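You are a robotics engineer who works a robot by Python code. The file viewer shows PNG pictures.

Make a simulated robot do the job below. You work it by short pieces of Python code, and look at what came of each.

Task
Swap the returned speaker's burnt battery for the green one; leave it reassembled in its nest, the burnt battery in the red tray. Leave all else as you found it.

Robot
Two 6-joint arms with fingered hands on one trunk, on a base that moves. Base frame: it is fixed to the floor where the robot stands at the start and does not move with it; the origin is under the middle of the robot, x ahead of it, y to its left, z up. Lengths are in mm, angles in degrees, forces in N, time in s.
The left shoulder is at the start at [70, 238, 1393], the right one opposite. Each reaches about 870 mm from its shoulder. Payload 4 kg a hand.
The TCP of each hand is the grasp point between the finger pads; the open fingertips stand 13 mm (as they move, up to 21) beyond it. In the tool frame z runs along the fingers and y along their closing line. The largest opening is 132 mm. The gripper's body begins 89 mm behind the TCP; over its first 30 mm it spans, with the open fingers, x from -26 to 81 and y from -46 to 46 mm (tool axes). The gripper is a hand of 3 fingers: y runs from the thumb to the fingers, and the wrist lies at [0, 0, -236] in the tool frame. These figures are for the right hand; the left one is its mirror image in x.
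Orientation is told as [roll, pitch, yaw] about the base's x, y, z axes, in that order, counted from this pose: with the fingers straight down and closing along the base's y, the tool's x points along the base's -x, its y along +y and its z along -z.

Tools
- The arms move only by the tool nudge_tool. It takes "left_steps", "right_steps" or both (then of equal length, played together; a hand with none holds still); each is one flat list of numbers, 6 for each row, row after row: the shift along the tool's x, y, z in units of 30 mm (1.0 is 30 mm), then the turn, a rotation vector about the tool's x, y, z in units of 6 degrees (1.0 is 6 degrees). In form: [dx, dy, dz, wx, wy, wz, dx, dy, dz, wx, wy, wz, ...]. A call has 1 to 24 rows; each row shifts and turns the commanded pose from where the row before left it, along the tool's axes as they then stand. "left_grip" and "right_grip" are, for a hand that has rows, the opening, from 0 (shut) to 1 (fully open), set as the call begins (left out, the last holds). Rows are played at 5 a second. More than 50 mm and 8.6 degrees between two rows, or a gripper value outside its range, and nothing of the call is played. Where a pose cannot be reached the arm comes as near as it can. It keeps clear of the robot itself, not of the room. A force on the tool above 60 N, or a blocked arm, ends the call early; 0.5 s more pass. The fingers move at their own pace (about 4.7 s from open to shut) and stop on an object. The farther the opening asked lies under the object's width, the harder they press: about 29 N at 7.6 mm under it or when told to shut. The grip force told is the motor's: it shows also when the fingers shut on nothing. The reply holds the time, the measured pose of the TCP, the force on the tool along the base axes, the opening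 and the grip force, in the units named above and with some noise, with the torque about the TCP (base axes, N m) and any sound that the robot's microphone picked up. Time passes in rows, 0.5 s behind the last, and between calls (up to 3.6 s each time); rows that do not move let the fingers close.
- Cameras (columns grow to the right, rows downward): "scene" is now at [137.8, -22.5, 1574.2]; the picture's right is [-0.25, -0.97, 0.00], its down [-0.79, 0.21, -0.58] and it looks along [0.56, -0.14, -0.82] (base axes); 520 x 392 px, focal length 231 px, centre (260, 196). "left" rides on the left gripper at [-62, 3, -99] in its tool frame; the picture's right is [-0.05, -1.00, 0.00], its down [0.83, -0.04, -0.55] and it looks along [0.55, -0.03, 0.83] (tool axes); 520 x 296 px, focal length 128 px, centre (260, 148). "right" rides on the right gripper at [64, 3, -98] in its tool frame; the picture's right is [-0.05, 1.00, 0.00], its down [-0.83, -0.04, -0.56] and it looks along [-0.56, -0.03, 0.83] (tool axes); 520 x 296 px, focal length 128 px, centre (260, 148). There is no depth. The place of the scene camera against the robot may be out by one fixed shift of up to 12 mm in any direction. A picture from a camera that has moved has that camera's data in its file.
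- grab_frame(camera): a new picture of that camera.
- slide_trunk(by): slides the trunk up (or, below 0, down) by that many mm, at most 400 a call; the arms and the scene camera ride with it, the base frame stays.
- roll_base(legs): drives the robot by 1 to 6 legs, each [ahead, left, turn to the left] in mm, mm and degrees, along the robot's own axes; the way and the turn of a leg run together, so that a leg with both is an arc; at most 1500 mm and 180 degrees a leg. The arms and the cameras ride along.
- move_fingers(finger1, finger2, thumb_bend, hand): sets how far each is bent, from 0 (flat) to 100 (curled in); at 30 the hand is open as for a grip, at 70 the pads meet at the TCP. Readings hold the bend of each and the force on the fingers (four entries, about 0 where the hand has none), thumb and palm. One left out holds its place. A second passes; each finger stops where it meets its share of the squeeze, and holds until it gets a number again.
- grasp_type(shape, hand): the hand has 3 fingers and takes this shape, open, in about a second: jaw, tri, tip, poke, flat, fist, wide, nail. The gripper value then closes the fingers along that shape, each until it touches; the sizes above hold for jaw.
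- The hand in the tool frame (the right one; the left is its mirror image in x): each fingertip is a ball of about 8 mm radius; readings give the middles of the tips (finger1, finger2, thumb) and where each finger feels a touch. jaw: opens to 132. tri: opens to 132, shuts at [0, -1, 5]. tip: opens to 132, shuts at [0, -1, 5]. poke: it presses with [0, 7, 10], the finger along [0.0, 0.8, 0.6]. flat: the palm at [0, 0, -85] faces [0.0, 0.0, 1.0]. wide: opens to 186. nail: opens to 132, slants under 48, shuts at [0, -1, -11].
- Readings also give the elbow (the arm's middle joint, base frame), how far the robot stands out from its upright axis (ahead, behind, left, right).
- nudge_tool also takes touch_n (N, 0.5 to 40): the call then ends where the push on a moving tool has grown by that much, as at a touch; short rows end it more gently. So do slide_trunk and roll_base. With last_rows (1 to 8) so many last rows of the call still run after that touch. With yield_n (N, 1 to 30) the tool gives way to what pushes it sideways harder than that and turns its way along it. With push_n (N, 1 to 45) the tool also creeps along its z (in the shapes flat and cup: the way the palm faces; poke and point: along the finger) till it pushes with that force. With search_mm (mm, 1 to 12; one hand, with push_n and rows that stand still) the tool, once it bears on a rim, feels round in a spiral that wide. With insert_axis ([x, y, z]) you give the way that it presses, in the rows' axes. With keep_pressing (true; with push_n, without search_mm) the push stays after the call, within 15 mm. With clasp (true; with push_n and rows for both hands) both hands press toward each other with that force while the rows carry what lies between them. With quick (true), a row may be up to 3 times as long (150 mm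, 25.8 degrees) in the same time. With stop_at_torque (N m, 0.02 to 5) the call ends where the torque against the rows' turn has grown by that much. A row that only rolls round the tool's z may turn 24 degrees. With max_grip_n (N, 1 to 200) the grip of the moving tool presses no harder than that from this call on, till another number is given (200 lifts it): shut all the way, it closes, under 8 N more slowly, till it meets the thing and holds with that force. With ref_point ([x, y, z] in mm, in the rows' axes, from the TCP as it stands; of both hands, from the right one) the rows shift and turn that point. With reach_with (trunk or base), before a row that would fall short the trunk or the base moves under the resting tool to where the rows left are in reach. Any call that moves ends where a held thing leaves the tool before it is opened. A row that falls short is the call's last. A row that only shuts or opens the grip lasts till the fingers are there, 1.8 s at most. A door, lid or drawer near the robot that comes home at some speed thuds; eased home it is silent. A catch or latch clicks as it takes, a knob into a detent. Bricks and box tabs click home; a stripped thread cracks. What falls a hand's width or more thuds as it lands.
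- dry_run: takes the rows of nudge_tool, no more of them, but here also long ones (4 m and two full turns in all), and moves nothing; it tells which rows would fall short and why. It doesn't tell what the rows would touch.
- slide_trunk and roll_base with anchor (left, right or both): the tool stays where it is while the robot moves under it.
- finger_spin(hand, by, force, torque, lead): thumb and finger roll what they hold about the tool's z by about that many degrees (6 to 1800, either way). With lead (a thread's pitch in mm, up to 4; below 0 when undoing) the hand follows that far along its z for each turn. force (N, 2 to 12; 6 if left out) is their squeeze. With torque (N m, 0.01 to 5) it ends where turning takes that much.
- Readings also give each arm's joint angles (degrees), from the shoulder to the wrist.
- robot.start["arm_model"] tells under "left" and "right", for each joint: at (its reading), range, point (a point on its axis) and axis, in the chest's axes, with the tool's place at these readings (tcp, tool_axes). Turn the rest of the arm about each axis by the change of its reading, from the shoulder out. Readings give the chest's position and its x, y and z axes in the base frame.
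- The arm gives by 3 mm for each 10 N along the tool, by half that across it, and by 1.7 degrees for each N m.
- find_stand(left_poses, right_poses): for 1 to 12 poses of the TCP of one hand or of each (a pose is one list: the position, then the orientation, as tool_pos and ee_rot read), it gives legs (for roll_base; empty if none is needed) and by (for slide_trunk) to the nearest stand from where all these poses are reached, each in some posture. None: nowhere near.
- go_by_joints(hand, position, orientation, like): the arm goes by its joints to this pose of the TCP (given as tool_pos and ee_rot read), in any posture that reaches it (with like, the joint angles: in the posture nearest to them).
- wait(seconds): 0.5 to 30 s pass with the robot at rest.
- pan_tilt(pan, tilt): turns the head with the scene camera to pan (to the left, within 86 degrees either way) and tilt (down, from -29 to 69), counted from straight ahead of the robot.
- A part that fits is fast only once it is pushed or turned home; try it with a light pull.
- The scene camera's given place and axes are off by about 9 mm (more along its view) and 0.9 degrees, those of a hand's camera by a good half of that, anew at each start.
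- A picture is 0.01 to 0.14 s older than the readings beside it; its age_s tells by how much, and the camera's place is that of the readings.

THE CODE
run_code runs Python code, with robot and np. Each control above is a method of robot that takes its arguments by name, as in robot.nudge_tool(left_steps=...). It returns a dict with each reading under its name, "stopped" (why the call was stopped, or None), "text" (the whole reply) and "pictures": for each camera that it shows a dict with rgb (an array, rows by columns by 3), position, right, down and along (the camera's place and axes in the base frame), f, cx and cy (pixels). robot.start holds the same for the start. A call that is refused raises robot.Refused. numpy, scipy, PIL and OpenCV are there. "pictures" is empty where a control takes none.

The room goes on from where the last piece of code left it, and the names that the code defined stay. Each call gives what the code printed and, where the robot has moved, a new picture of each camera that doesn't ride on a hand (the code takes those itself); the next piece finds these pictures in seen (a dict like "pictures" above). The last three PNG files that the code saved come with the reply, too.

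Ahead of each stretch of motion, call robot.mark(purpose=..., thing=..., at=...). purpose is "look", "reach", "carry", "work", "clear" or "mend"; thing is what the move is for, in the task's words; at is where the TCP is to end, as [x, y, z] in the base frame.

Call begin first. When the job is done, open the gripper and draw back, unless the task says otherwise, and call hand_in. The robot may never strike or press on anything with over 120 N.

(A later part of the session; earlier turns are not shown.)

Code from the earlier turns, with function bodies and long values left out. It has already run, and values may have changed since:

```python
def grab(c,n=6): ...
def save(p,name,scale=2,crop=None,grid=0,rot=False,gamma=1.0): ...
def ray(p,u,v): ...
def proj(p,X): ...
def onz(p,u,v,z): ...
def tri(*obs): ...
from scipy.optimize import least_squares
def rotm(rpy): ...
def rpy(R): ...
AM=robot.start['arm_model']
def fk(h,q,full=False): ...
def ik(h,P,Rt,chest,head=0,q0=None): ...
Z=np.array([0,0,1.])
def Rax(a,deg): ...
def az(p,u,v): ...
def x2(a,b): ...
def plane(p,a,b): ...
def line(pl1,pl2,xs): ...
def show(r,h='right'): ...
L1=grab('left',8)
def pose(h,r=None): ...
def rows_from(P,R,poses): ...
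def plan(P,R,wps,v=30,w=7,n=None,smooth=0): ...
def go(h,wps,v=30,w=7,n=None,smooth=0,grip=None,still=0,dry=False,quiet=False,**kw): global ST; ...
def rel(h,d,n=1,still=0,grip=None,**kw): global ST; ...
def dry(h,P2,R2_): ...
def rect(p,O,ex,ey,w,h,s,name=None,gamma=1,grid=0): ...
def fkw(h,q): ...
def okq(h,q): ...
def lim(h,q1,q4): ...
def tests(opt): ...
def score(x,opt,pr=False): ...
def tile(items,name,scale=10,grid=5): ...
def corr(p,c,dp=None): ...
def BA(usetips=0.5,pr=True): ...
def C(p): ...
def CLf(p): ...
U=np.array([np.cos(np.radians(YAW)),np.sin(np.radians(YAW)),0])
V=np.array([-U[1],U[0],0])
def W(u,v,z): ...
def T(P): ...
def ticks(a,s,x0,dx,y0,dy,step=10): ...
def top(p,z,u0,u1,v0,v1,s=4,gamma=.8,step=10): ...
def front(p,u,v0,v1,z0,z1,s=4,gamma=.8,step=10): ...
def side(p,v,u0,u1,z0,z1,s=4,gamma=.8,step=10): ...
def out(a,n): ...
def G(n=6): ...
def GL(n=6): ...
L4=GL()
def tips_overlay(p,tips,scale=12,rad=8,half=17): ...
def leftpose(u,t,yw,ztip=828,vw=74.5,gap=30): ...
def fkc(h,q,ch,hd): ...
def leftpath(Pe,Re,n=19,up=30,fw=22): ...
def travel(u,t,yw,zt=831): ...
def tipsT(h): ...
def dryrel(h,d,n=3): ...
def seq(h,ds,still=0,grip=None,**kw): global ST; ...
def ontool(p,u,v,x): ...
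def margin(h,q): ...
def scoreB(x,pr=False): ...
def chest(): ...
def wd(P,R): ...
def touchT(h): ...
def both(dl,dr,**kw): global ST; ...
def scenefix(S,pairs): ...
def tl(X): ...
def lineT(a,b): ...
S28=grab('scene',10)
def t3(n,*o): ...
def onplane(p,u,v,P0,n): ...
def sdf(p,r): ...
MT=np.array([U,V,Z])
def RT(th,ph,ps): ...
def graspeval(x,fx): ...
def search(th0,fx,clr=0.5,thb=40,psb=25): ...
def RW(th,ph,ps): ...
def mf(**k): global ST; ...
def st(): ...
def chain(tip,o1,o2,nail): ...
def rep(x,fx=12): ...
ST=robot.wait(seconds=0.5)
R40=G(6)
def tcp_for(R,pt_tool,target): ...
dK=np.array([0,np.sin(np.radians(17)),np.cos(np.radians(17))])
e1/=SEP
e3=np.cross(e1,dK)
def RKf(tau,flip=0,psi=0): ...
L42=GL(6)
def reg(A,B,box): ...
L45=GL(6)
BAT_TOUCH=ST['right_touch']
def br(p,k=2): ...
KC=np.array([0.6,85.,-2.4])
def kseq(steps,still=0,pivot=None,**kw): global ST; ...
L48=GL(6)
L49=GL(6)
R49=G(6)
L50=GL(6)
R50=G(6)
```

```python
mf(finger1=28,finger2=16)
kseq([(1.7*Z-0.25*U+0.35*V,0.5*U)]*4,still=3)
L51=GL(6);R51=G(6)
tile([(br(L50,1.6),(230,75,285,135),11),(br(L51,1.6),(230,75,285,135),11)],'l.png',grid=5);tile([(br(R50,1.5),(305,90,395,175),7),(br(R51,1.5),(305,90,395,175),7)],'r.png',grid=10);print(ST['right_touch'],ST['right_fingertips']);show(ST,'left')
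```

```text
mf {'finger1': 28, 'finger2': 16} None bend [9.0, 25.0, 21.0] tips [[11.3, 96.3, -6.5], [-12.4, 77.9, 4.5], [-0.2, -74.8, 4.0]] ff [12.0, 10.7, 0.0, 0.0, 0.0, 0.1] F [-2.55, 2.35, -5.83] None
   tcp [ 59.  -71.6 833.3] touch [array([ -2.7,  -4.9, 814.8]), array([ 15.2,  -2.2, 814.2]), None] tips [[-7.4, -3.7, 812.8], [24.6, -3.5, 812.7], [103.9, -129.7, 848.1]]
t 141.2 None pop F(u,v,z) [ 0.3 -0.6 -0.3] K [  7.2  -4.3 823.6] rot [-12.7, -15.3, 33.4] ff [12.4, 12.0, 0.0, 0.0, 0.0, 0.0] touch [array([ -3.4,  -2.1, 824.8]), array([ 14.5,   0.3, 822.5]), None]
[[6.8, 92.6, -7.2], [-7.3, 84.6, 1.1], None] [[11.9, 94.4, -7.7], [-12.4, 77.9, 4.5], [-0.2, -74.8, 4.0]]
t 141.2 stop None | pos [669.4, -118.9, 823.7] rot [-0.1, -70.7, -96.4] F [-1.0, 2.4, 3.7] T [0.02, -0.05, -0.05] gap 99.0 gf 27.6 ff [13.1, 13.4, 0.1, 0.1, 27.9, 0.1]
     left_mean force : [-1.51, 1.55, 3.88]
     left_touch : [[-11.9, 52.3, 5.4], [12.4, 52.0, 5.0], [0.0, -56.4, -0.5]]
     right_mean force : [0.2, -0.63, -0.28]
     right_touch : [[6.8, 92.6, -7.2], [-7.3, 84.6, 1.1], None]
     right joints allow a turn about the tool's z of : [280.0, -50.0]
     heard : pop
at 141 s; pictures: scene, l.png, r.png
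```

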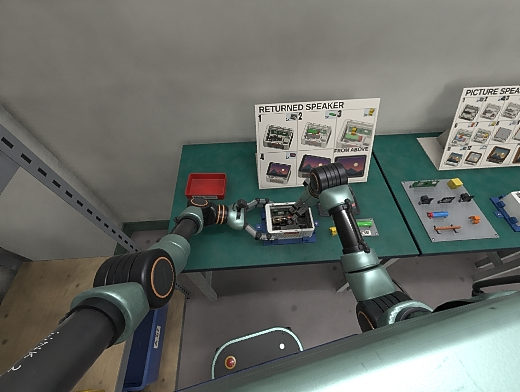

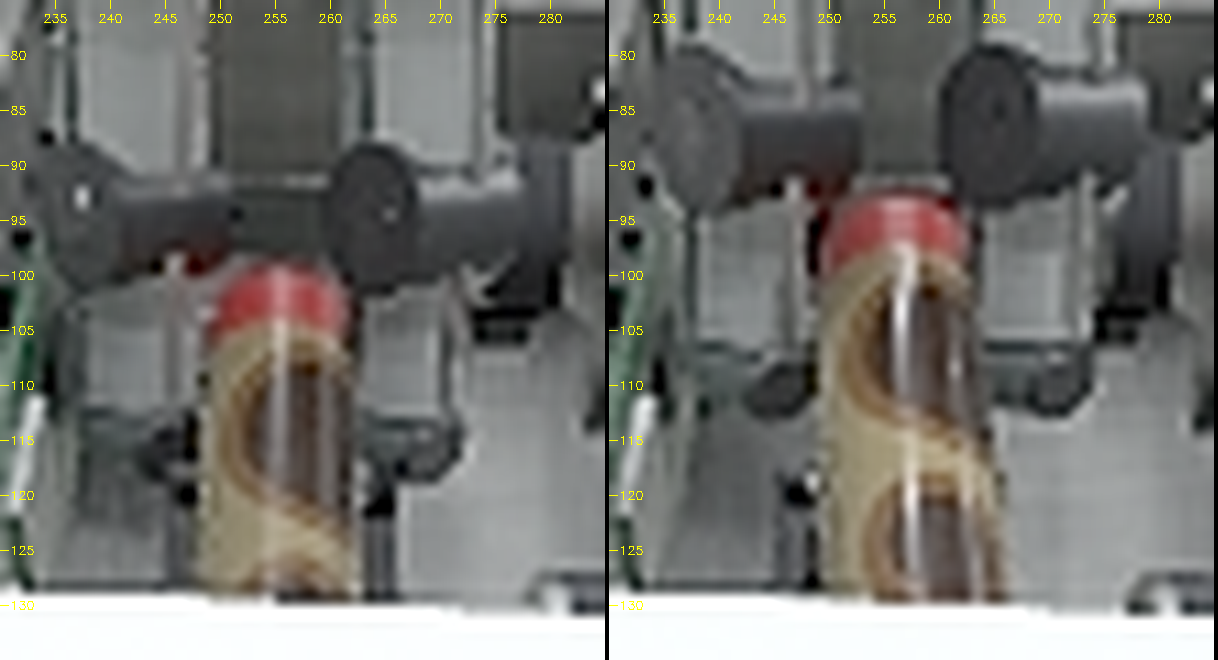

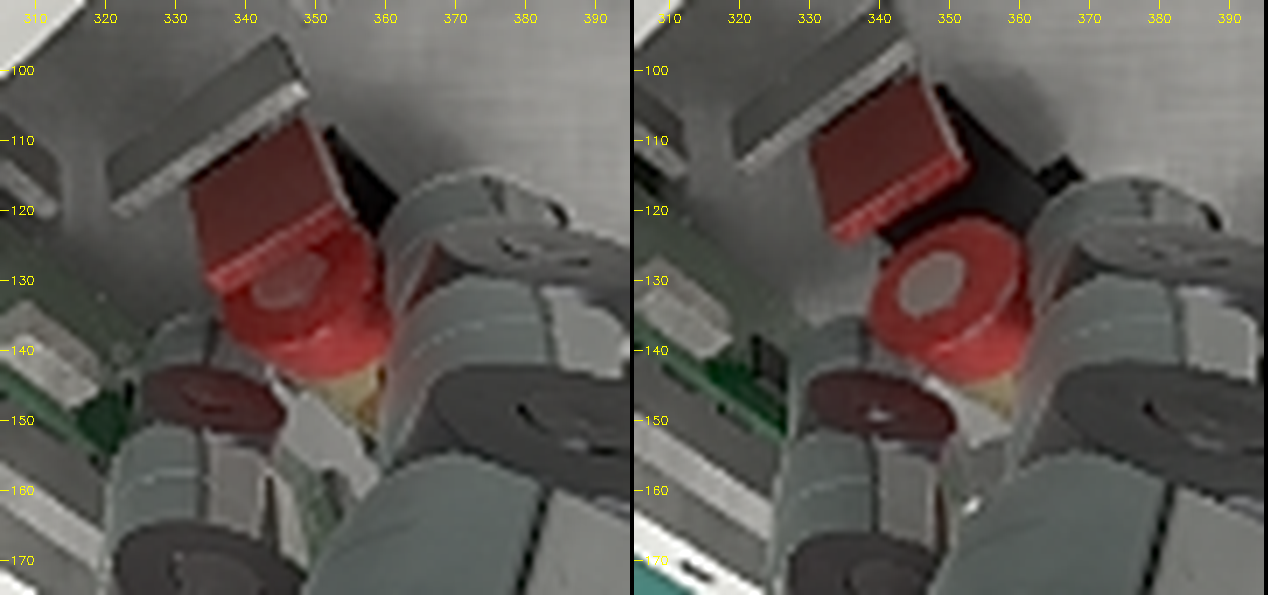

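```python
tile([(L1,(230,0,345,105),5),(L4,(230,0,345,105),5)],'a.png',grid=10)
tile([(S28,(178,166,234,206),10),(R40,(280,190,335,245),8)],'b.png',grid=5)
out(np.hstack([top(CLf(L1),808,130,290,170,370,3,step=20),top(CLf(L4),808,130,290,170,370,3,step=20)]),'c.png')
```

```text
at 141 s; pictures: a.png, b.png, c.png
```

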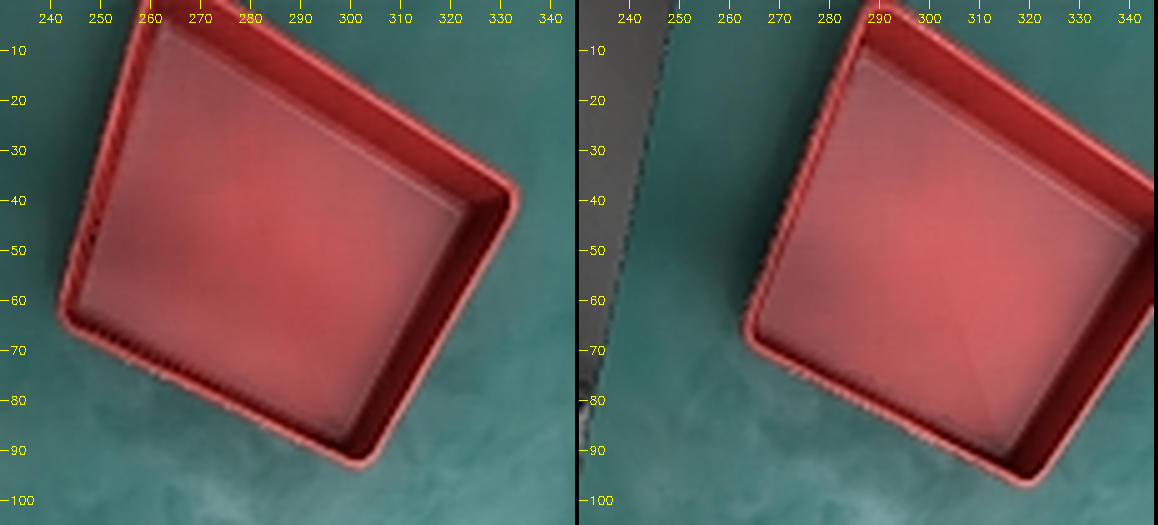

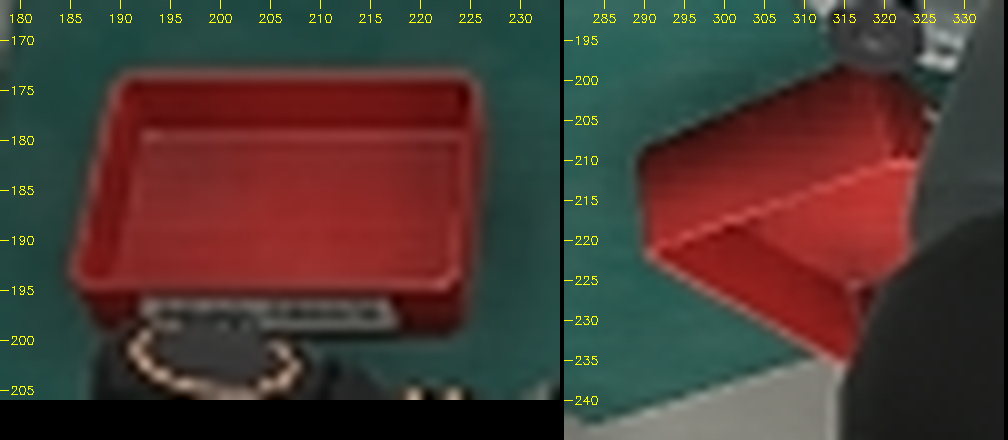

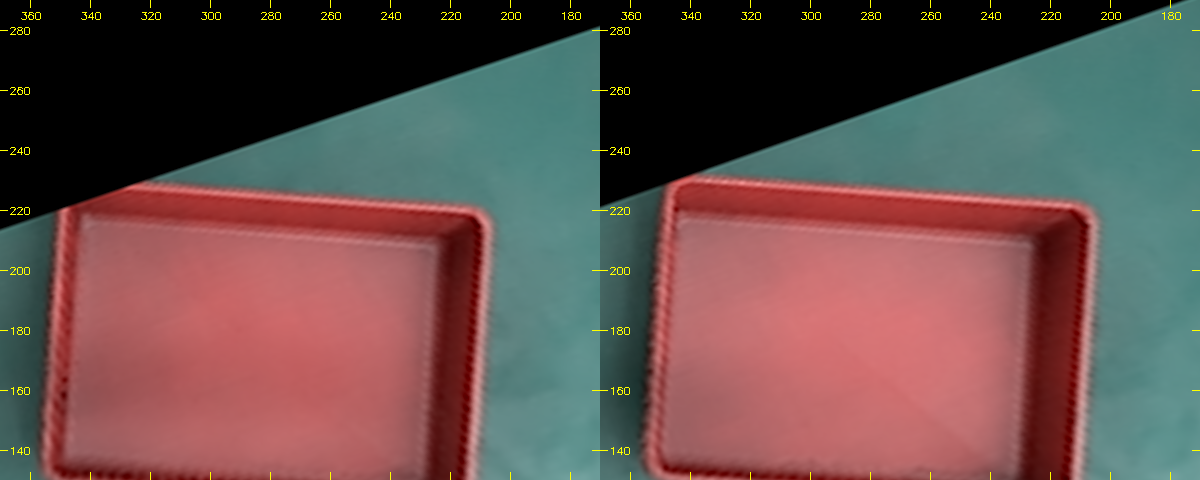

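```python
X=t3('tray FR',(CLf(L1),333,38.5),(C(R40),290.5,222));zt=X[2]
print([T(onz(CLf(L1),*uv,zt)) for uv in [(241.5,64),(303.5,94.5),(335,38.5)]])
P,R=pose('right');Rnow=R
bdir=R.T@(Rax(Z,8)@Rax(U,-7)@V)
ch,hd=chest();res=[]
for yw in (-20,0,20,40):
  for dt in (0,8,16,24):
    for dp in (7,14,21):
      b=Rnow@bdir;Rt=Rax(Z,yw)@Rax(np.cross(b,Z),dp)@Rax(b,-dt)@Rnow
      for gp in [(172,250)]:
        ms=[]
        for z in (800,850):
            q,e=ik('right',tcp_for(Rt,KC,W(*gp,z)),Rt,ch,hd,[45,-15,0,30,-20,-60,-120]);ms.append(margin('right',q)-e)
            if z==800:q0=q
        th=T(tcp_for(Rt,KC,W(*gp,800))+Rt@np.array([0,-75,4]))
        res.append((round(min(ms),1),np.array(ms),yw,dt,dp,q0,q,th))
res.sort(key=lambda r:-r[0])
for x in res[:10]:print(*x)
```

```text
tray FR [217.  213.5 817.9] [array([ 0.4, -0.3]), array([ 0.2, -0.1])]
[array([130.7, 353.8, 817.9]), array([120.1, 216.5, 817.9]), array([217.5, 210.6, 817.9])]
2.7 [3.1 2.7] 0 16 21 [  39.4  -11.5    0.    33.7    3.2  -35.7 -109.9] [  34.8  -12.7    0.    50.7    0.9  -48.1 -108.9] [262.7 118.  797.3]
2.3 [2.3 3.1] 20 24 7 [  42.9  -12.2    0.    29.5    6.2  -31.2 -136.3] [  37.8  -13.4    0.    47.7    2.9  -44.3 -134.2] [296.1 157.8 841.7]
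1.7 [1.7 3. ] -20 0 21 [ 45.3 -12.7   0.   26.5  -5.5 -46.7 -83.9] [ 39.5 -14.    0.   45.8  -6.4 -60.4 -85.4] [219.   98.7 777. ]
-0.5 [-0.5  5.1] 20 24 14 [  49.5   -9.7    0.    15.4   25.4  -26.  -148.2] [  39.5  -10.8    0.    43.3   14.3  -43.  -137.4] [298.  154.2 824.3]
-1.3 [-1.3  1.5] -20 0 14 [ 54.5 -14.5   0.   11.6 -14.3 -45.5 -76.6] [ 43.5 -16.    0.   41.1 -14.3 -63.8 -82.3] [218.7  96.9 794. ]
-2.0 [ 3.2 -2. ] 0 16 14 [  39.5  -13.9    0.    35.8   -9.7  -39.3 -103.7] [  35.6  -15.3    0.    51.3   -9.7  -51.  -106.1] [262.6 118.8 814.8]
-3.9 [ 0.9 -3.9] 0 24 21 [  31.8  -12.6    0.    43.3   -1.   -30.  -108.6] [  28.4  -14.     0.    57.8   -2.5  -41.1 -108.7] [257.9 115.  806.6]
-4.6 [-4.6  4.2] 0 8 14 [  54.5  -12.6    0.    10.8   -4.5  -36.6 -103.4] [  44.3  -13.8    0.    39.    -5.7  -55.1 -105.6] [266.1 120.5 804.6]
-5.8 [-5.8  2.3] 0 8 7 [ 55.5 -15.    0.   10.8 -16.7 -40.1 -96. ] [  46.2  -16.3    0.    37.1  -15.6  -57.2 -102.1] [265.9 122.1 821.8]
-6.4 [-6.4  4.1] 0 8 21 [  53.3  -10.4    0.    10.8    9.3  -34.  -112.7] [  43.4  -11.3    0.    38.4    4.7  -52.2 -109.3] [266.  121.  787.4]
at 141 s; pictures: none, as the robot has not moved
```

```python
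import inspect
S40=grab('scene',6);R40=G();L40=GL()
save(S40,'s.png',2.5);save(R40,'r.png',2.5);save(L40,'l.png',2.5)
print(bdir,KC,dK,e1,e3)
print(AM['right']['range'])
```

```text
[-0.5  0.9  0.1] [ 0.6 85.  -2.4] [0.  0.3 1. ] [ 0.7  0.6 -0.2] [ 0.7 -0.7  0.2]
[[-66.0, 170.0], [-23.0, 147.0], [0.0, 0.0], [2.0, 144.0], [-164.0, 164.0], [-115.0, 115.0], [-172.0, 172.0]]
at 141 s; pictures: s.png, r.png, l.png
```

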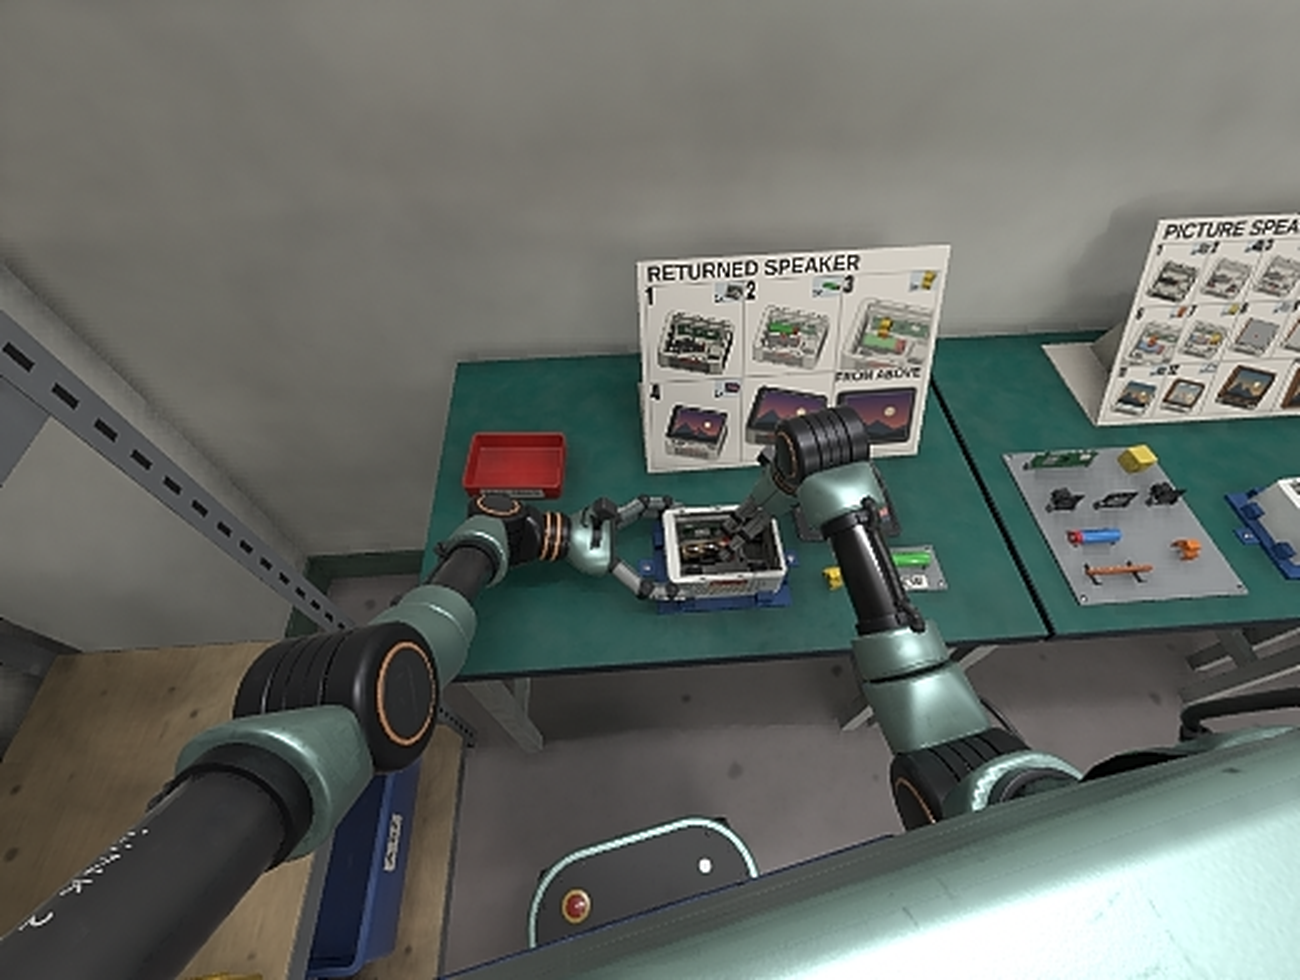

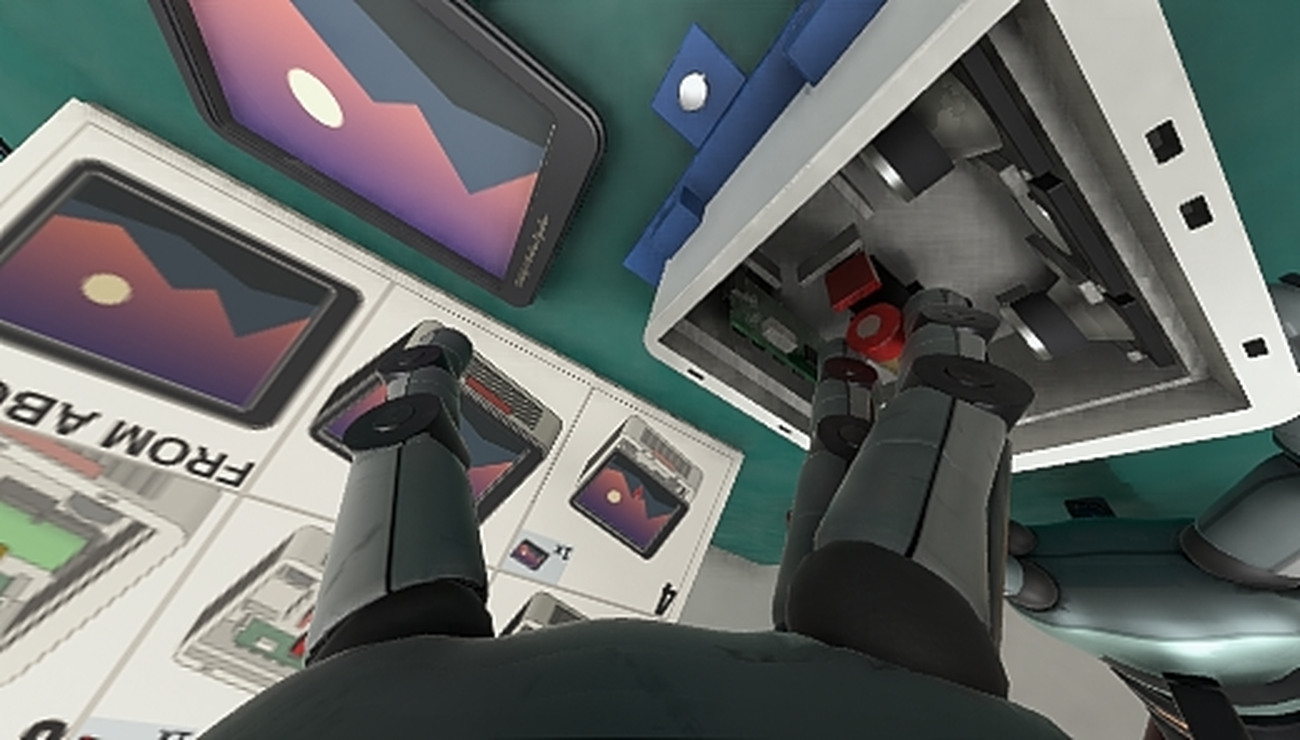

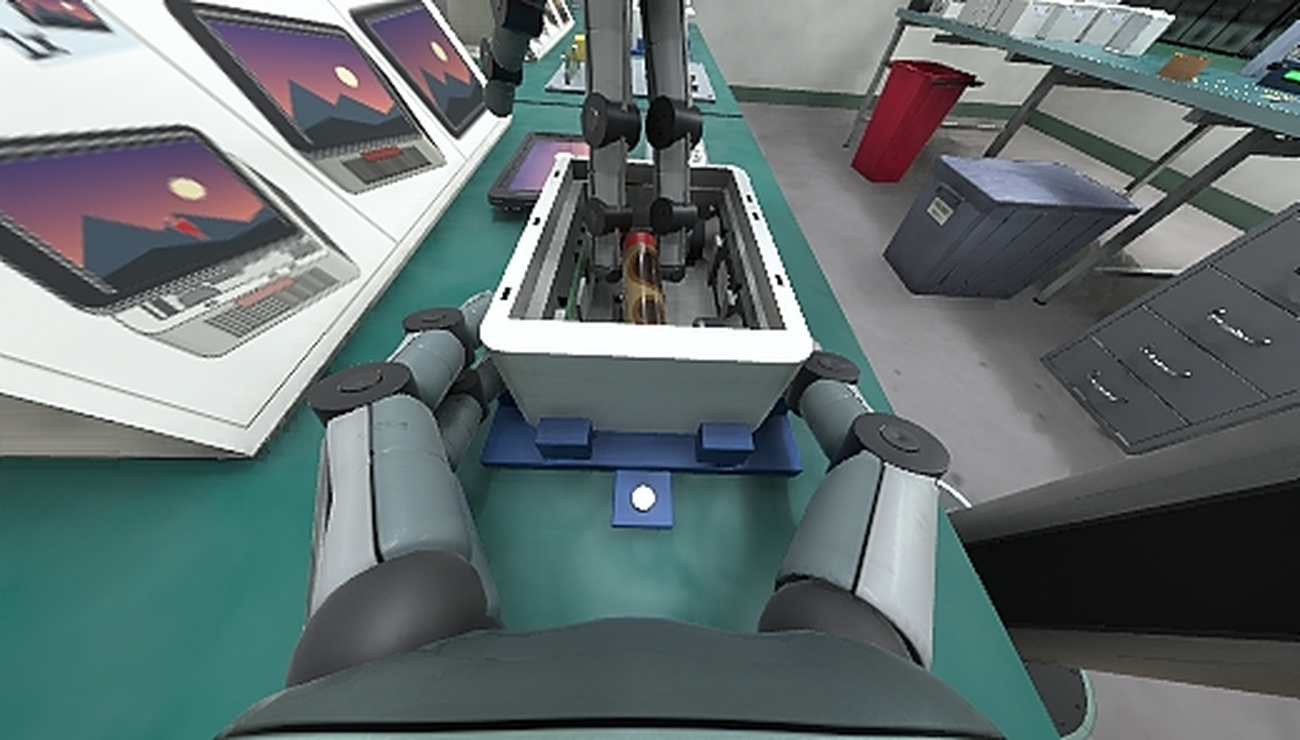

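```python
ch,hd=chest();P0,Rnow=pose('right');b=Rnow@bdir;b/=np.linalg.norm(b)
print('b',(MT@b).round(3).tolist())
def Rtray(yw,dt,dp): return Rax(Z,yw)@Rax(np.cross(b,Z)/np.linalg.norm(np.cross(b,Z)),dp)@Rax(b,-dt)@Rnow
q0=np.array(ST['right_joint angles'])
for yw,dt,dp in [(0,16,21),(10,20,12),(20,24,7),(10,24,7),(10,28,7),(0,24,7),(0,28,7),(10,26,12),(5,26,10)]:
    Rt=Rtray(yw,dt,dp)
    s=''
    for z in (870,830,797):
        P=tcp_for(Rt,KC,W(165,250,z));q,e=ik('right',P,Rt,ch,hd,q0)
        s+=f' | z{z} m{margin("right",q):.1f} e{e} q{q.round(0).tolist()}'
    print((yw,dt,dp),s)
    print('    thumb',T(P+Rt@np.array([0,-75,4])),'f1',T(P+Rt@np.array([11.9,94.4,-7.7])),'f2',T(P+Rt@np.array([-12.4,77.9,4.5])),'wrist',T(P+Rt@np.array([0,0,-236])),'cam',T(P+Rt@np.array([81,0,-98])),'b',(MT@Rt@bdir).round(2).tolist(),'dK',(MT@Rt@dK).round(2).tolist())
```

```text
b [-0.138, 0.983, -0.122]
(0, 16, 21)  | z870 m-0.6 e0.0 q[32.0, -14.0, 0.0, 58.0, -0.0, -53.0, -109.0] | z830 m2.3 e0.0 q[34.0, -13.0, 0.0, 48.0, 1.0, -45.0, -109.0] | z797 m3.8 e0.0 q[37.0, -12.0, 0.0, 37.0, 3.0, -37.0, -110.0]
    thumb [255.7 118.  794.3] f1 [149.8 251.3 793.8] f2 [180.9 251.9 800. ] wrist [ 85.6 100.  978.6] cam [107.8 112.2 820.6] b [-0.14, 0.96, 0.24] dK [0.36, 0.57, -0.74]
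(10, 20, 12)  | z870 m-1.9 e0.0 q[34.0, -15.0, 0.0, 57.0, -3.0, -52.0, -120.0] | z830 m1.1 e0.0 q[36.0, -14.0, 0.0, 47.0, -2.0, -44.0, -120.0] | z797 m3.5 e0.0 q[39.0, -13.0, 0.0, 36.0, -1.0, -36.0, -120.0]
    thumb [274.6 135.9 821.6] f1 [150.2 248.3 792.3] f2 [180.  254.9 801.2] wrist [ 89.6 113.3 990.4] cam [127.4 108.7 835. ] b [-0.31, 0.95, 0.09] dK [0.35, 0.52, -0.78]
(20, 24, 7)  | z870 m-0.3 e0.0 q[35.0, -14.0, 0.0, 55.0, 2.0, -49.0, -134.0] | z830 m2.7 e0.0 q[37.0, -13.0, 0.0, 45.0, 3.0, -41.0, -135.0] | z797 m3.1 e0.0 q[40.0, -13.0, 0.0, 33.0, 5.0, -33.0, -136.0]
    thumb [289.1 157.8 838.7] f1 [151.3 245.6 791. ] f2 [178.5 257.6 802.2] wrist [ 94.2 111.  990.6] cam [147.9 106.1 839.9] b [-0.47, 0.88, 0.0] dK [0.33, 0.54, -0.77]
(10, 24, 7)  | z870 m-8.9 e0.0 q[31.0, -17.0, 0.0, 61.0, -11.0, -50.0, -120.0] | z830 m-5.7 e0.0 q[32.0, -16.0, 0.0, 52.0, -11.0, -42.0, -119.0] | z797 m-2.2 e0.0 q[34.0, -15.0, 0.0, 43.0, -11.0, -35.0, -117.0]
    thumb [271.2 137.6 838.7] f1 [150.7 248.  791. ] f2 [179.6 255.2 802.2] wrist [ 71.2 125.4 990.6] cam [123.2 111.3 839.9] b [-0.31, 0.95, 0.0] dK [0.42, 0.47, -0.77]
(10, 28, 7)  | z870 m-11.1 e0.0 q[28.0, -18.0, 0.0, 64.0, -11.0, -46.0, -121.0] | z830 m-8.0 e0.0 q[29.0, -16.0, 0.0, 56.0, -10.0, -38.0, -120.0] | z797 m-4.6 e0.0 q[31.0, -15.0, 0.0, 46.0, -11.0, -31.0, -118.0]
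    thumb [268.3 136.7 843.2] f1 [151.1 248.2 790. ] f2 [179.2 255.  803.3] wrist [ 58.6 121.3 981.2] cam [120.6 110.4 834. ] b [-0.31, 0.95, -0.0] dK [0.47, 0.49, -0.73]
(0, 24, 7)  | z870 m-17.0 e0.0 q[28.0, -21.0, 0.0, 64.0, -24.0, -51.0, -107.0] | z830 m-13.6 e0.0 q[29.0, -19.0, 0.0, 56.0, -25.0, -44.0, -103.0] | z797 m-10.0 e0.0 q[31.0, -18.0, 0.0, 47.0, -26.0, -37.0, -99.0]
    thumb [250.  120.9 838.7] f1 [150.6 250.5 791. ] f2 [180.3 252.5 802.2] wrist [ 51.  143.6 990.6] cam [ 99.8 120.7 839.9] b [-0.14, 0.99, 0.0] dK [0.5, 0.39, -0.77]
(0, 28, 7)  | z870 m-19.7 e0.0 q[25.0, -21.0, 0.0, 67.0, -25.0, -46.0, -107.0] | z830 m-16.0 e0.0 q[26.0, -20.0, 0.0, 59.0, -27.0, -39.0, -103.0] | z797 m-12.4 e0.0 q[28.0, -18.0, 0.0, 50.0, -29.0, -33.0, -98.0]
    thumb [247.  120.5 843.2] f1 [151.  250.6 790. ] f2 [179.9 252.5 803.3] wrist [ 37.9 141.8 981.2] cam [ 97.  120.3 834. ] b [-0.14, 0.99, -0.0] dK [0.55, 0.4, -0.73]
(10, 26, 12)  | z870 m-6.0 e0.0 q[30.0, -15.0, 0.0, 62.0, -3.0, -47.0, -122.0] | z830 m-3.1 e0.0 q[31.0, -14.0, 0.0, 53.0, -2.0, -39.0, -122.0] | z797 m0.4 e0.0 q[33.0, -13.0, 0.0, 43.0, -1.0, -31.0, -122.0]
    thumb [270.8 134.  828.6] f1 [150.7 248.6 790.8] f2 [179.6 254.6 802.8] wrist [ 69.8 108.  977.5] cam [122.8 108.  826.5] b [-0.31, 0.95, 0.09] dK [0.43, 0.54, -0.72]
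(5, 26, 10)  | z870 m-12.0 e0.0 q[28.0, -18.0, 0.0, 64.0, -13.0, -47.0, -114.0] | z830 m-8.8 e0.0 q[29.0, -17.0, 0.0, 56.0, -13.0, -40.0, -112.0] | z797 m-5.5 e0.0 q[31.0, -15.0, 0.0, 47.0, -14.0, -33.0, -110.0]
    thumb [260.  126.4 833.6] f1 [150.7 249.6 790.7] f2 [179.9 253.5 802.8] wrist [ 56.4 123.  981.1] cam [110.3 113.3 830.7] b [-0.22, 0.97, 0.05] dK [0.48, 0.48, -0.74]
at 141 s; pictures: none, as the robot has not moved
```

```python
save(S40,'s.png',8,crop=(170,130,300,240),grid=10)
out(top(S40,818,60,330,40,400,s=3,step=20),'t.png')
```

```text
at 141 s; pictures: s.png, t.png
```

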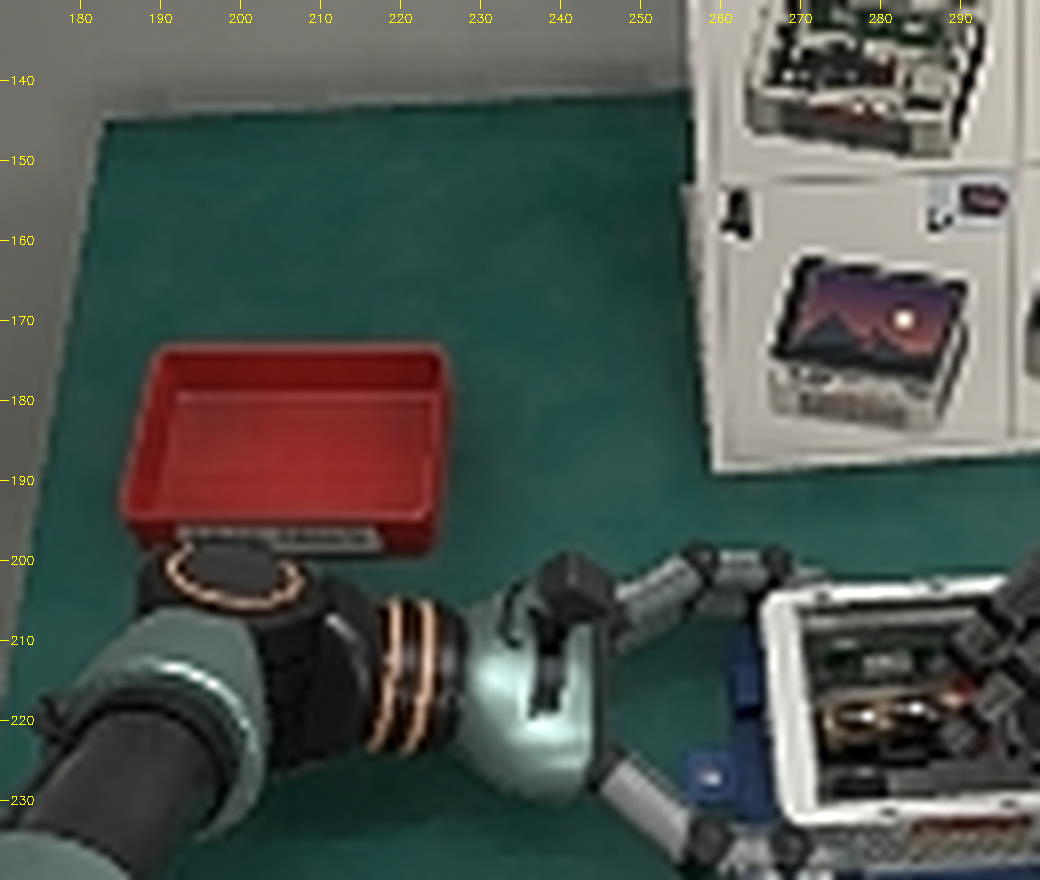

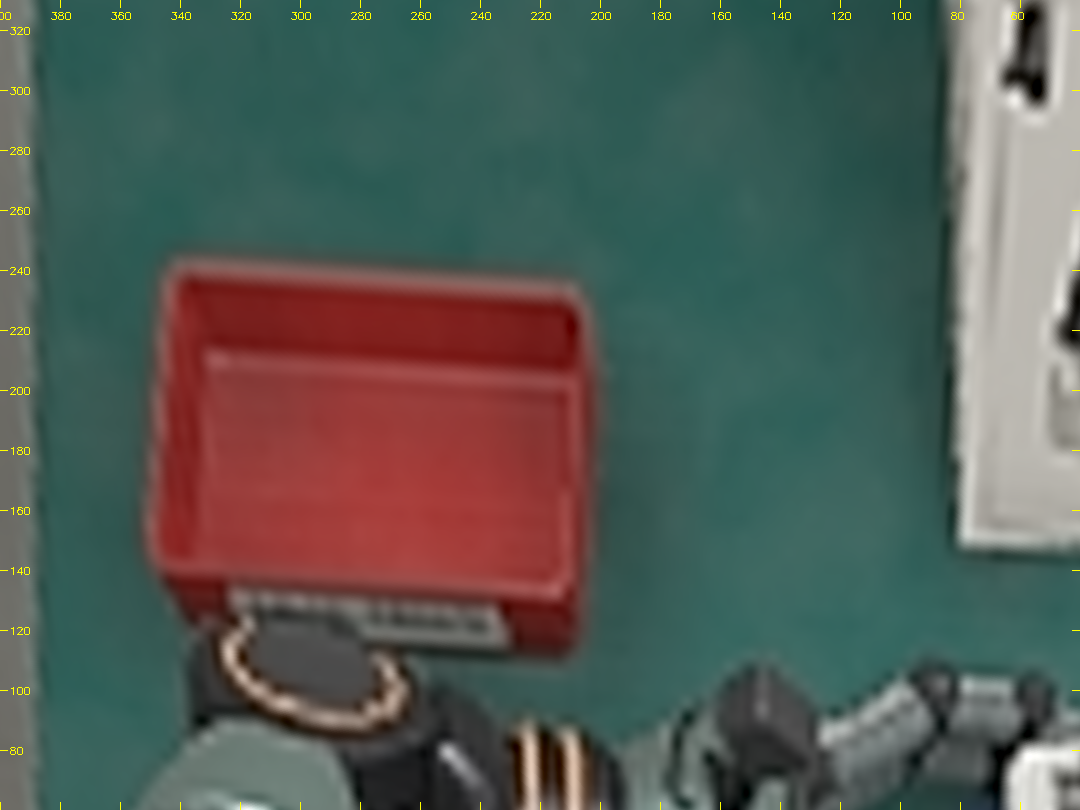

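```python
from scipy.optimize import minimize
def elbow_of(h,q,ch,hd):
    m=AM[h];p=np.array(m['point'][3],float)
    for j in (2,1,0):
        a=np.array(m['axis'][j],float);n=np.linalg.norm(a)
        if n<.5: continue
        c=np.array(m['point'][j],float);p=c+Rax(a/n,q[j]-m['at'][j])@(p-c)
    return Rax(Z,hd)@p+ch
print(elbow_of('right',q0,ch,hd),ST['right_elbow'])
def hand_sph(h,P,R,el,tips):
    s=1 if h=='right' else -1
    L=[((0,0,-108),46),((0,0,-150),42),((0,0,-195),42),((0,0,-236),60),((s*62,3,-106),26),((s*40,0,-110),24)]
    for t in tips:
        t=np.array(t,float);sg=np.sign(t[1]);L+=[(t,10),((t[0],t[1]*.95 if abs(t[1])>65 else t[1]+sg*10,-30),14),((t[0],sg*68,-50),14),((t[0],sg*50,-72),15)]
    o=[(P+R@np.array(p,float),r) for p,r in L];w=P+R@np.array([0,0,-236.])
    o+=[(w+(el-w)*f,48) for f in np.linspace(.12,1,8)]
    return np.array([a for a,_ in o]),np.array([r for _,r in o])
PLc,RLc=pose('left');LS,LR=hand_sph('left',PLc,RLc,np.array(ST['left_elbow']),ST['left_fingertips'])
def Tn(P): 
    P=np.atleast_2d(P);return (P-W(0,0,0))@np.c_[U,V,Z]
def dbox(p,lo,hi):
    d=np.maximum(np.array(lo)-p,p-np.array(hi));return np.linalg.norm(np.maximum(d,0),axis=1)+np.minimum(d.max(1),0)
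def clear(P,R,q,tips,bat=True):
    S,r=hand_sph('right',P,R,elbow_of('right',q,ch,hd),tips)
    if bat:
        S=np.vstack([S]+[P+R@(KC+bdir*t) for t in (-8,10,30,49)]);r=np.r_[r,[10]*4]
    t=Tn(S)
    dl=(np.linalg.norm(S[:,None]-LS[None],axis=2)-r[:,None]-LR[None]).min()
    dh=(dbox(t,(-54,-75,700),(55,75,843))-r).min()
    n=(158+np.tan(np.radians(30))*(t[:,2]-780)-t[:,0])*np.cos(np.radians(30));dv=t[:,1]-90
    db=(np.where((n>0)&(dv>0),np.hypot(n,dv),np.maximum(n,dv))-r).min()
    dt_=(np.minimum(dbox(t,(118,208,700),(232,218,819)),dbox(t,(118,208,700),(133,356,819)))-r).min()
    return np.array([dl,dh,db,dt_,(t[:,2]-780-r).min()])
tipsR=ST['right_fingertips']
def evalK(K,ang,qq=q0):
    Rt=Rtray(*ang);P=tcp_for(Rt,KC,W(*K));q,e=ik('right',P,Rt,ch,hd,qq)
    return P,Rt,q,e,margin('right',q),clear(P,Rt,q,tipsR)
for K,ang in [((175,250,797),(20,24,9)),((175,250,797),(24,24,7)),((175,255,797),(24,26,7)),((175,252,797),(28,27,7)),((175,255,797),(32,28,7)),((175,245,840),(24,24,9)),((160,200,870),(20,18,9)),((120,140,900),(12,10,10)),((70,70,900),(6,4,7)),((7,-7,880),(0,0,0))]:
    P,Rt,q,e,m,c=evalK(K,ang);print(K,ang,q.round(0).tolist(),e,round(m,1),c.round(0))
```

```text
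[ 317.3 -266.6 1004.5] [316.2, -267.6, 1004.4]
(175, 250, 797) (20, 24, 9) [47.0, -11.0, 0.0, 21.0, 12.0, -27.0, -140.0] 0.0 0.6 [41. 86. 19. -5.  1.]
(175, 250, 797) (24, 24, 7) [53.0, -11.0, 0.0, 11.0, 18.0, -24.0, -149.0] 1.4 -1.4 [48. 94. 15. -4.  1.]
(175, 255, 797) (24, 26, 7) [51.0, -11.0, 0.0, 13.0, 20.0, -22.0, -151.0] 0.0 -1.0 [40. 94. 18. -5.  1.]
(175, 252, 797) (28, 27, 7) [52.0, -10.0, 0.0, 11.0, 30.0, -23.0, -163.0] 4.0 -1.4 [48. 95. 10. -6.  0.]
(175, 255, 797) (32, 28, 7) [52.0, -10.0, 0.0, 11.0, 37.0, -25.0, -172.0] 10.6 -1.4 [54. 96.  7. -6.  0.]
(175, 245, 840) (24, 24, 9) [42.0, -11.0, 0.0, 39.0, 13.0, -41.0, -143.0] 0.0 4.1 [ 67. 103.  28.  17.  44.]
(160, 200, 870) (20, 18, 9) [36.0, -9.0, 0.0, 58.0, 8.0, -59.0, -135.0] 0.0 8.0 [ 72. 105. -11.  38.  76.]
(120, 140, 900) (12, 10, 10) [28.0, -6.0, 0.0, 78.0, 5.0, -78.0, -126.0] 0.0 12.1 [ 42.  87. -11.  78. 108.]
(70, 70, 900) (6, 4, 7) [19.0, -0.0, 0.0, 94.0, 5.0, -90.0, -121.0] 0.0 15.2 [ 16.  46.  41. 125. 109.]
(7, -7, 880) (0, 0, 0) [7.0, 7.0, 0.0, 108.0, 3.0, -96.0, -116.0] 0.0 18.1 [ 53.  21. 102. 202.  84.]
at 141 s; pictures: none, as the robot has not moved
```

```python
idx=[0,1,3,4,5,6]
def qfull(x):
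    q=np.zeros(7);q[idx]=x;return q
def info(q):
    P,R=fkc('right',q,ch,hd);K=Tn(P+R@KC)[0];bb=MT@R@bdir
    return P,R,K,bb,margin('right',q),clear(P,R,q,tipsR)
def fend(x):
    q=qfull(x);P,R,K,bb,m,c=info(q);E=K+53*bb
    pos=lambda a:max(a,0)
    return np.array([3*(K[2]-797),3*pos(3.0-m),pos(22-c[0]),pos(25-c[2]),2*pos(6-c[3]),2*pos(1-c[4]),pos(146-E[0]),pos(240-K[1]),15*bb[2],.02*(q[6]+125)])
best=None
for x0 in ([40,-13,33,5,-33,-136],[37,-12,37,3,-37,-110],[42,-14,36,-5,-45,-115]):
    s=least_squares(fend,x0,diff_step=1e-3);q=qfull(s.x);P,R,K,bb,m,c=info(q);print(round(s.cost,1),q.round(1).tolist(),K.round(1),bb.round(2).tolist(),round(m,1),c.round(0),'thumb',Tn(P+R@np.array([0,-75,4])).round(0))
    if best is None or s.cost<best[0]:best=(s.cost,q)
qE=best[1]
```

```text
127.4 [48.7, -12.3, 0.0, 20.2, 9.2, -28.5, -145.9] [172.8 250.5 799.6] [-0.57, 0.82, -0.08] 0.4 [49. 99. 22.  1.  3.] thumb [[305. 177. 852.]]
22.2 [41.9, -15.7, 0.0, 30.5, -17.7, -34.3, -101.1] [177.4 262.7 797.5] [-0.18, 0.98, 0.05] 1.1 [25. 72. 26.  5.  3.] thumb [[272. 137. 827.]]
7.3 [43.1, -15.7, 0.0, 27.3, -15.7, -26.0, -115.2] [182.4 267.6 797.3] [-0.37, 0.93, -0.07] 1.9 [22. 88. 46.  6.  1.] thumb [[293. 164. 851.]]
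at 141 s; pictures: none, as the robot has not moved
```

```python
K0n=P0+Rnow@KC
Plift=P0+Z*48-V*3;qL,_=ik('right',Plift,Rnow,ch,hd,q0)
N=14
xs0=np.array([qL[idx]+(qE[idx]-qL[idx])*f for f in np.linspace(0,1,N+1)[1:-1]])
def fpath(x):
    X=np.vstack([qL[idx],x.reshape(-1,6),qE[idx]]);r=[];Ks=[]
    for i,xx in enumerate(X):
        P,R,K,bb,m,c=info(qfull(xx));Ks.append(K)
        if 0<i<N:
            pos=lambda a:max(a,0)
            r+=[3*pos(2.5-m),pos(28-c[0]),pos(22-c[1]),pos(28-c[2]),pos((18 if i<N-2 else 8)-c[3]),5*bb[2]]
    Ks=np.array([Ks[0]-[0,0,18]]+Ks+[Ks[-1]-[-4,-8,14]])
    return np.r_[r,np.diff(X,2,axis=0).ravel()*1.5,np.diff(Ks,2,axis=0).ravel()*.5]
s=least_squares(fpath,xs0.ravel(),diff_step=1e-3,max_nfev=25)
XP=np.vstack([qL[idx],s.x.reshape(-1,6),qE[idx]])
for xx in XP:
    P,R,K,bb,m,c=info(qfull(xx));print(xx.round(0).tolist(),K.round(0),bb.round(2).tolist(),round(m,1),c.round(0))
ps=[(P0+Z*z-V*v,Rnow) for z,v in ((7,1),(18,2.5),(32,3))]+[fkc('right',qfull(xx),ch,hd) for xx in XP]
rows=rows_from(P0,Rnow,ps);a=np.array(rows).reshape(-1,6);print((np.linalg.norm(a[:,:3],axis=1)*30).round(0),(np.linalg.norm(a[:,3:],axis=1)*6).round(1))
print(robot.dry_run(right_steps=rows)['text'])
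```

```text
[7.0, 6.0, 107.0, 3.0, -95.0, -117.0] [  7.  -7. 872.] [-0.14, 0.98, -0.12] 17.9 [ 48.  13.  97. 200.  76.]
[10.0, 2.0, 108.0, -6.0, -100.0, -116.0] [ 15.  -4. 888.] [-0.06, 0.98, -0.18] 15.2 [ 47.  26. 110. 194.  89.]
[13.0, -1.0, 107.0, -14.0, -104.0, -114.0] [ 25.   3. 904.] [0.02, 0.98, -0.22] 11.2 [ 48.  40. 121. 187. 103.]
[17.0, -5.0, 104.0, -20.0, -107.0, -113.0] [ 37.  12. 919.] [0.09, 0.96, -0.25] 8.0 [ 47.  54. 128. 179. 117.]
[22.0, -8.0, 100.0, -26.0, -110.0, -111.0] [ 51.  25. 932.] [0.14, 0.95, -0.28] 5.5 [ 46.  66. 131. 169. 129.]
[27.0, -10.0, 94.0, -29.0, -112.0, -109.0] [ 64.  43. 943.] [0.17, 0.94, -0.3] 3.1 [ 46.  78. 129. 158. 138.]
[32.0, -12.0, 86.0, -31.0, -113.0, -107.0] [ 76.  64. 951.] [0.17, 0.93, -0.32] 2.1 [ 48.  93. 122. 146. 145.]
[38.0, -14.0, 78.0, -31.0, -113.0, -105.0] [ 85.  89. 954.] [0.15, 0.93, -0.33] 1.8 [ 50. 105. 112. 132. 148.]
[43.0, -15.0, 68.0, -30.0, -112.0, -103.0] [ 91. 117. 954.] [0.11, 0.94, -0.33] 2.4 [ 46. 113. 100. 119. 148.]
[47.0, -17.0, 58.0, -27.0, -109.0, -101.0] [ 96. 148. 948.] [0.05, 0.95, -0.32] 2.4 [ 48. 122.  83. 106. 142.]
[51.0, -18.0, 48.0, -24.0, -102.0, -100.0] [103. 179. 933.] [-0.02, 0.96, -0.27] 2.1 [ 44. 132.  58.  92. 129.]
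[53.0, -18.0, 40.0, -21.0, -90.0, -101.0] [116. 211. 907.] [-0.11, 0.97, -0.21] 1.5 [ 40. 147.  21.  69. 107.]
[52.0, -18.0, 34.0, -19.0, -72.0, -106.0] [138. 239. 871.] [-0.22, 0.97, -0.13] 1.3 [ 51. 131.  23.  35.  74.]
[48.0, -17.0, 30.0, -17.0, -50.0, -110.0] [164. 257. 830.] [-0.31, 0.95, -0.08] 2.0 [ 60. 101.  42.   8.  36.]
[43.0, -16.0, 27.0, -16.0, -26.0, -115.0] [182. 268. 797.] [-0.37, 0.93, -0.07] 1.9 [22. 88. 46.  6.  1.]
[ 7. 11. 14. 16. 19. 20. 20. 21. 23. 25. 28. 30. 34. 40. 49. 58. 50. 32.] [ 0.   0.   0.   0.   5.5  5.5  5.   4.1  3.3  2.9  3.   3.4  3.5  5.
  8.5 13.5 15.1 16.4]
right hand would fall short: row 16, 17, 18 (row 16: the arm would meet the robot's body; short by 30.0 mm and 7.0 degrees; another posture of the arm reaches the last pose; with reach_with the robot looks for a place from which the rows are in reach)
right fingertips at the last pose, as now bent (base frame): [[857.0, 70.0, 790.0], [886.0, 75.0, 803.0], [968.0, -45.0, 851.0]]
at 141 s; pictures: scene
```

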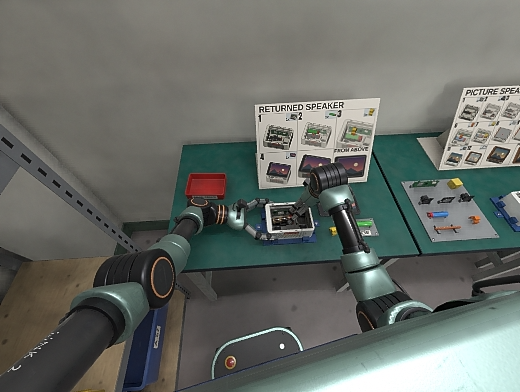

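```python
def dry_to(q,n=5):
    ps=[(Plift,Rnow)]+[fkc('right',qL+(q-qL)*f,ch,hd) for f in np.linspace(0,1,n+1)[1:]]
    return robot.dry_run(right_steps=rows_from(P0,Rnow,ps))['text'].split('\n')[0][:170]
for K,ang in [((165,250,797),(20,24,7)),((165,250,797),(10,20,12)),((168,250,797),(14,22,10)),((160,245,797),(20,24,9)),((160,245,797),(26,26,7)),((170,255,797),(10,22,10))]:
    P,Rt,q,e,m,c=evalK(K,ang);print(K,ang,q.round(1).tolist(),e,round(m,1),c.round(0));print('   ',dry_to(q))
print(dry_to(qE))
```

```text
(165, 250, 797) (20, 24, 7) [40.4, -12.5, 0.0, 33.4, 5.4, -32.6, -136.0] 0.0 3.1 [31. 77. 30. -5.  1.]
    every row is in reach
(165, 250, 797) (10, 20, 12) [39.0, -12.9, 0.0, 35.7, -1.3, -35.9, -119.7] 0.0 3.5 [23. 62. 20. -6.  2.]
    every row is in reach
(168, 250, 797) (14, 22, 10) [40.3, -12.6, 0.0, 33.4, 1.3, -33.5, -126.0] 0.0 3.1 [30. 70. 26. -4.  2.]
    every row is in reach
(160, 245, 797) (20, 24, 9) [38.5, -11.7, 0.0, 36.4, 9.3, -34.2, -138.2] 0.0 3.7 [ 31.  70.  28. -10.   1.]
    every row is in reach
(160, 245, 797) (26, 26, 7) [40.4, -10.9, 0.0, 32.9, 16.9, -32.6, -150.1] 0.0 3.0 [ 36.  80.  19. -10.   1.]
    every row is in reach
(170, 255, 797) (10, 22, 10) [39.1, -13.9, 0.0, 35.0, -5.7, -33.4, -117.5] 0.0 3.0 [23. 68. 26. -3.  2.]
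    every row is in reach
every row is in reach
at 141 s; pictures: scene
```

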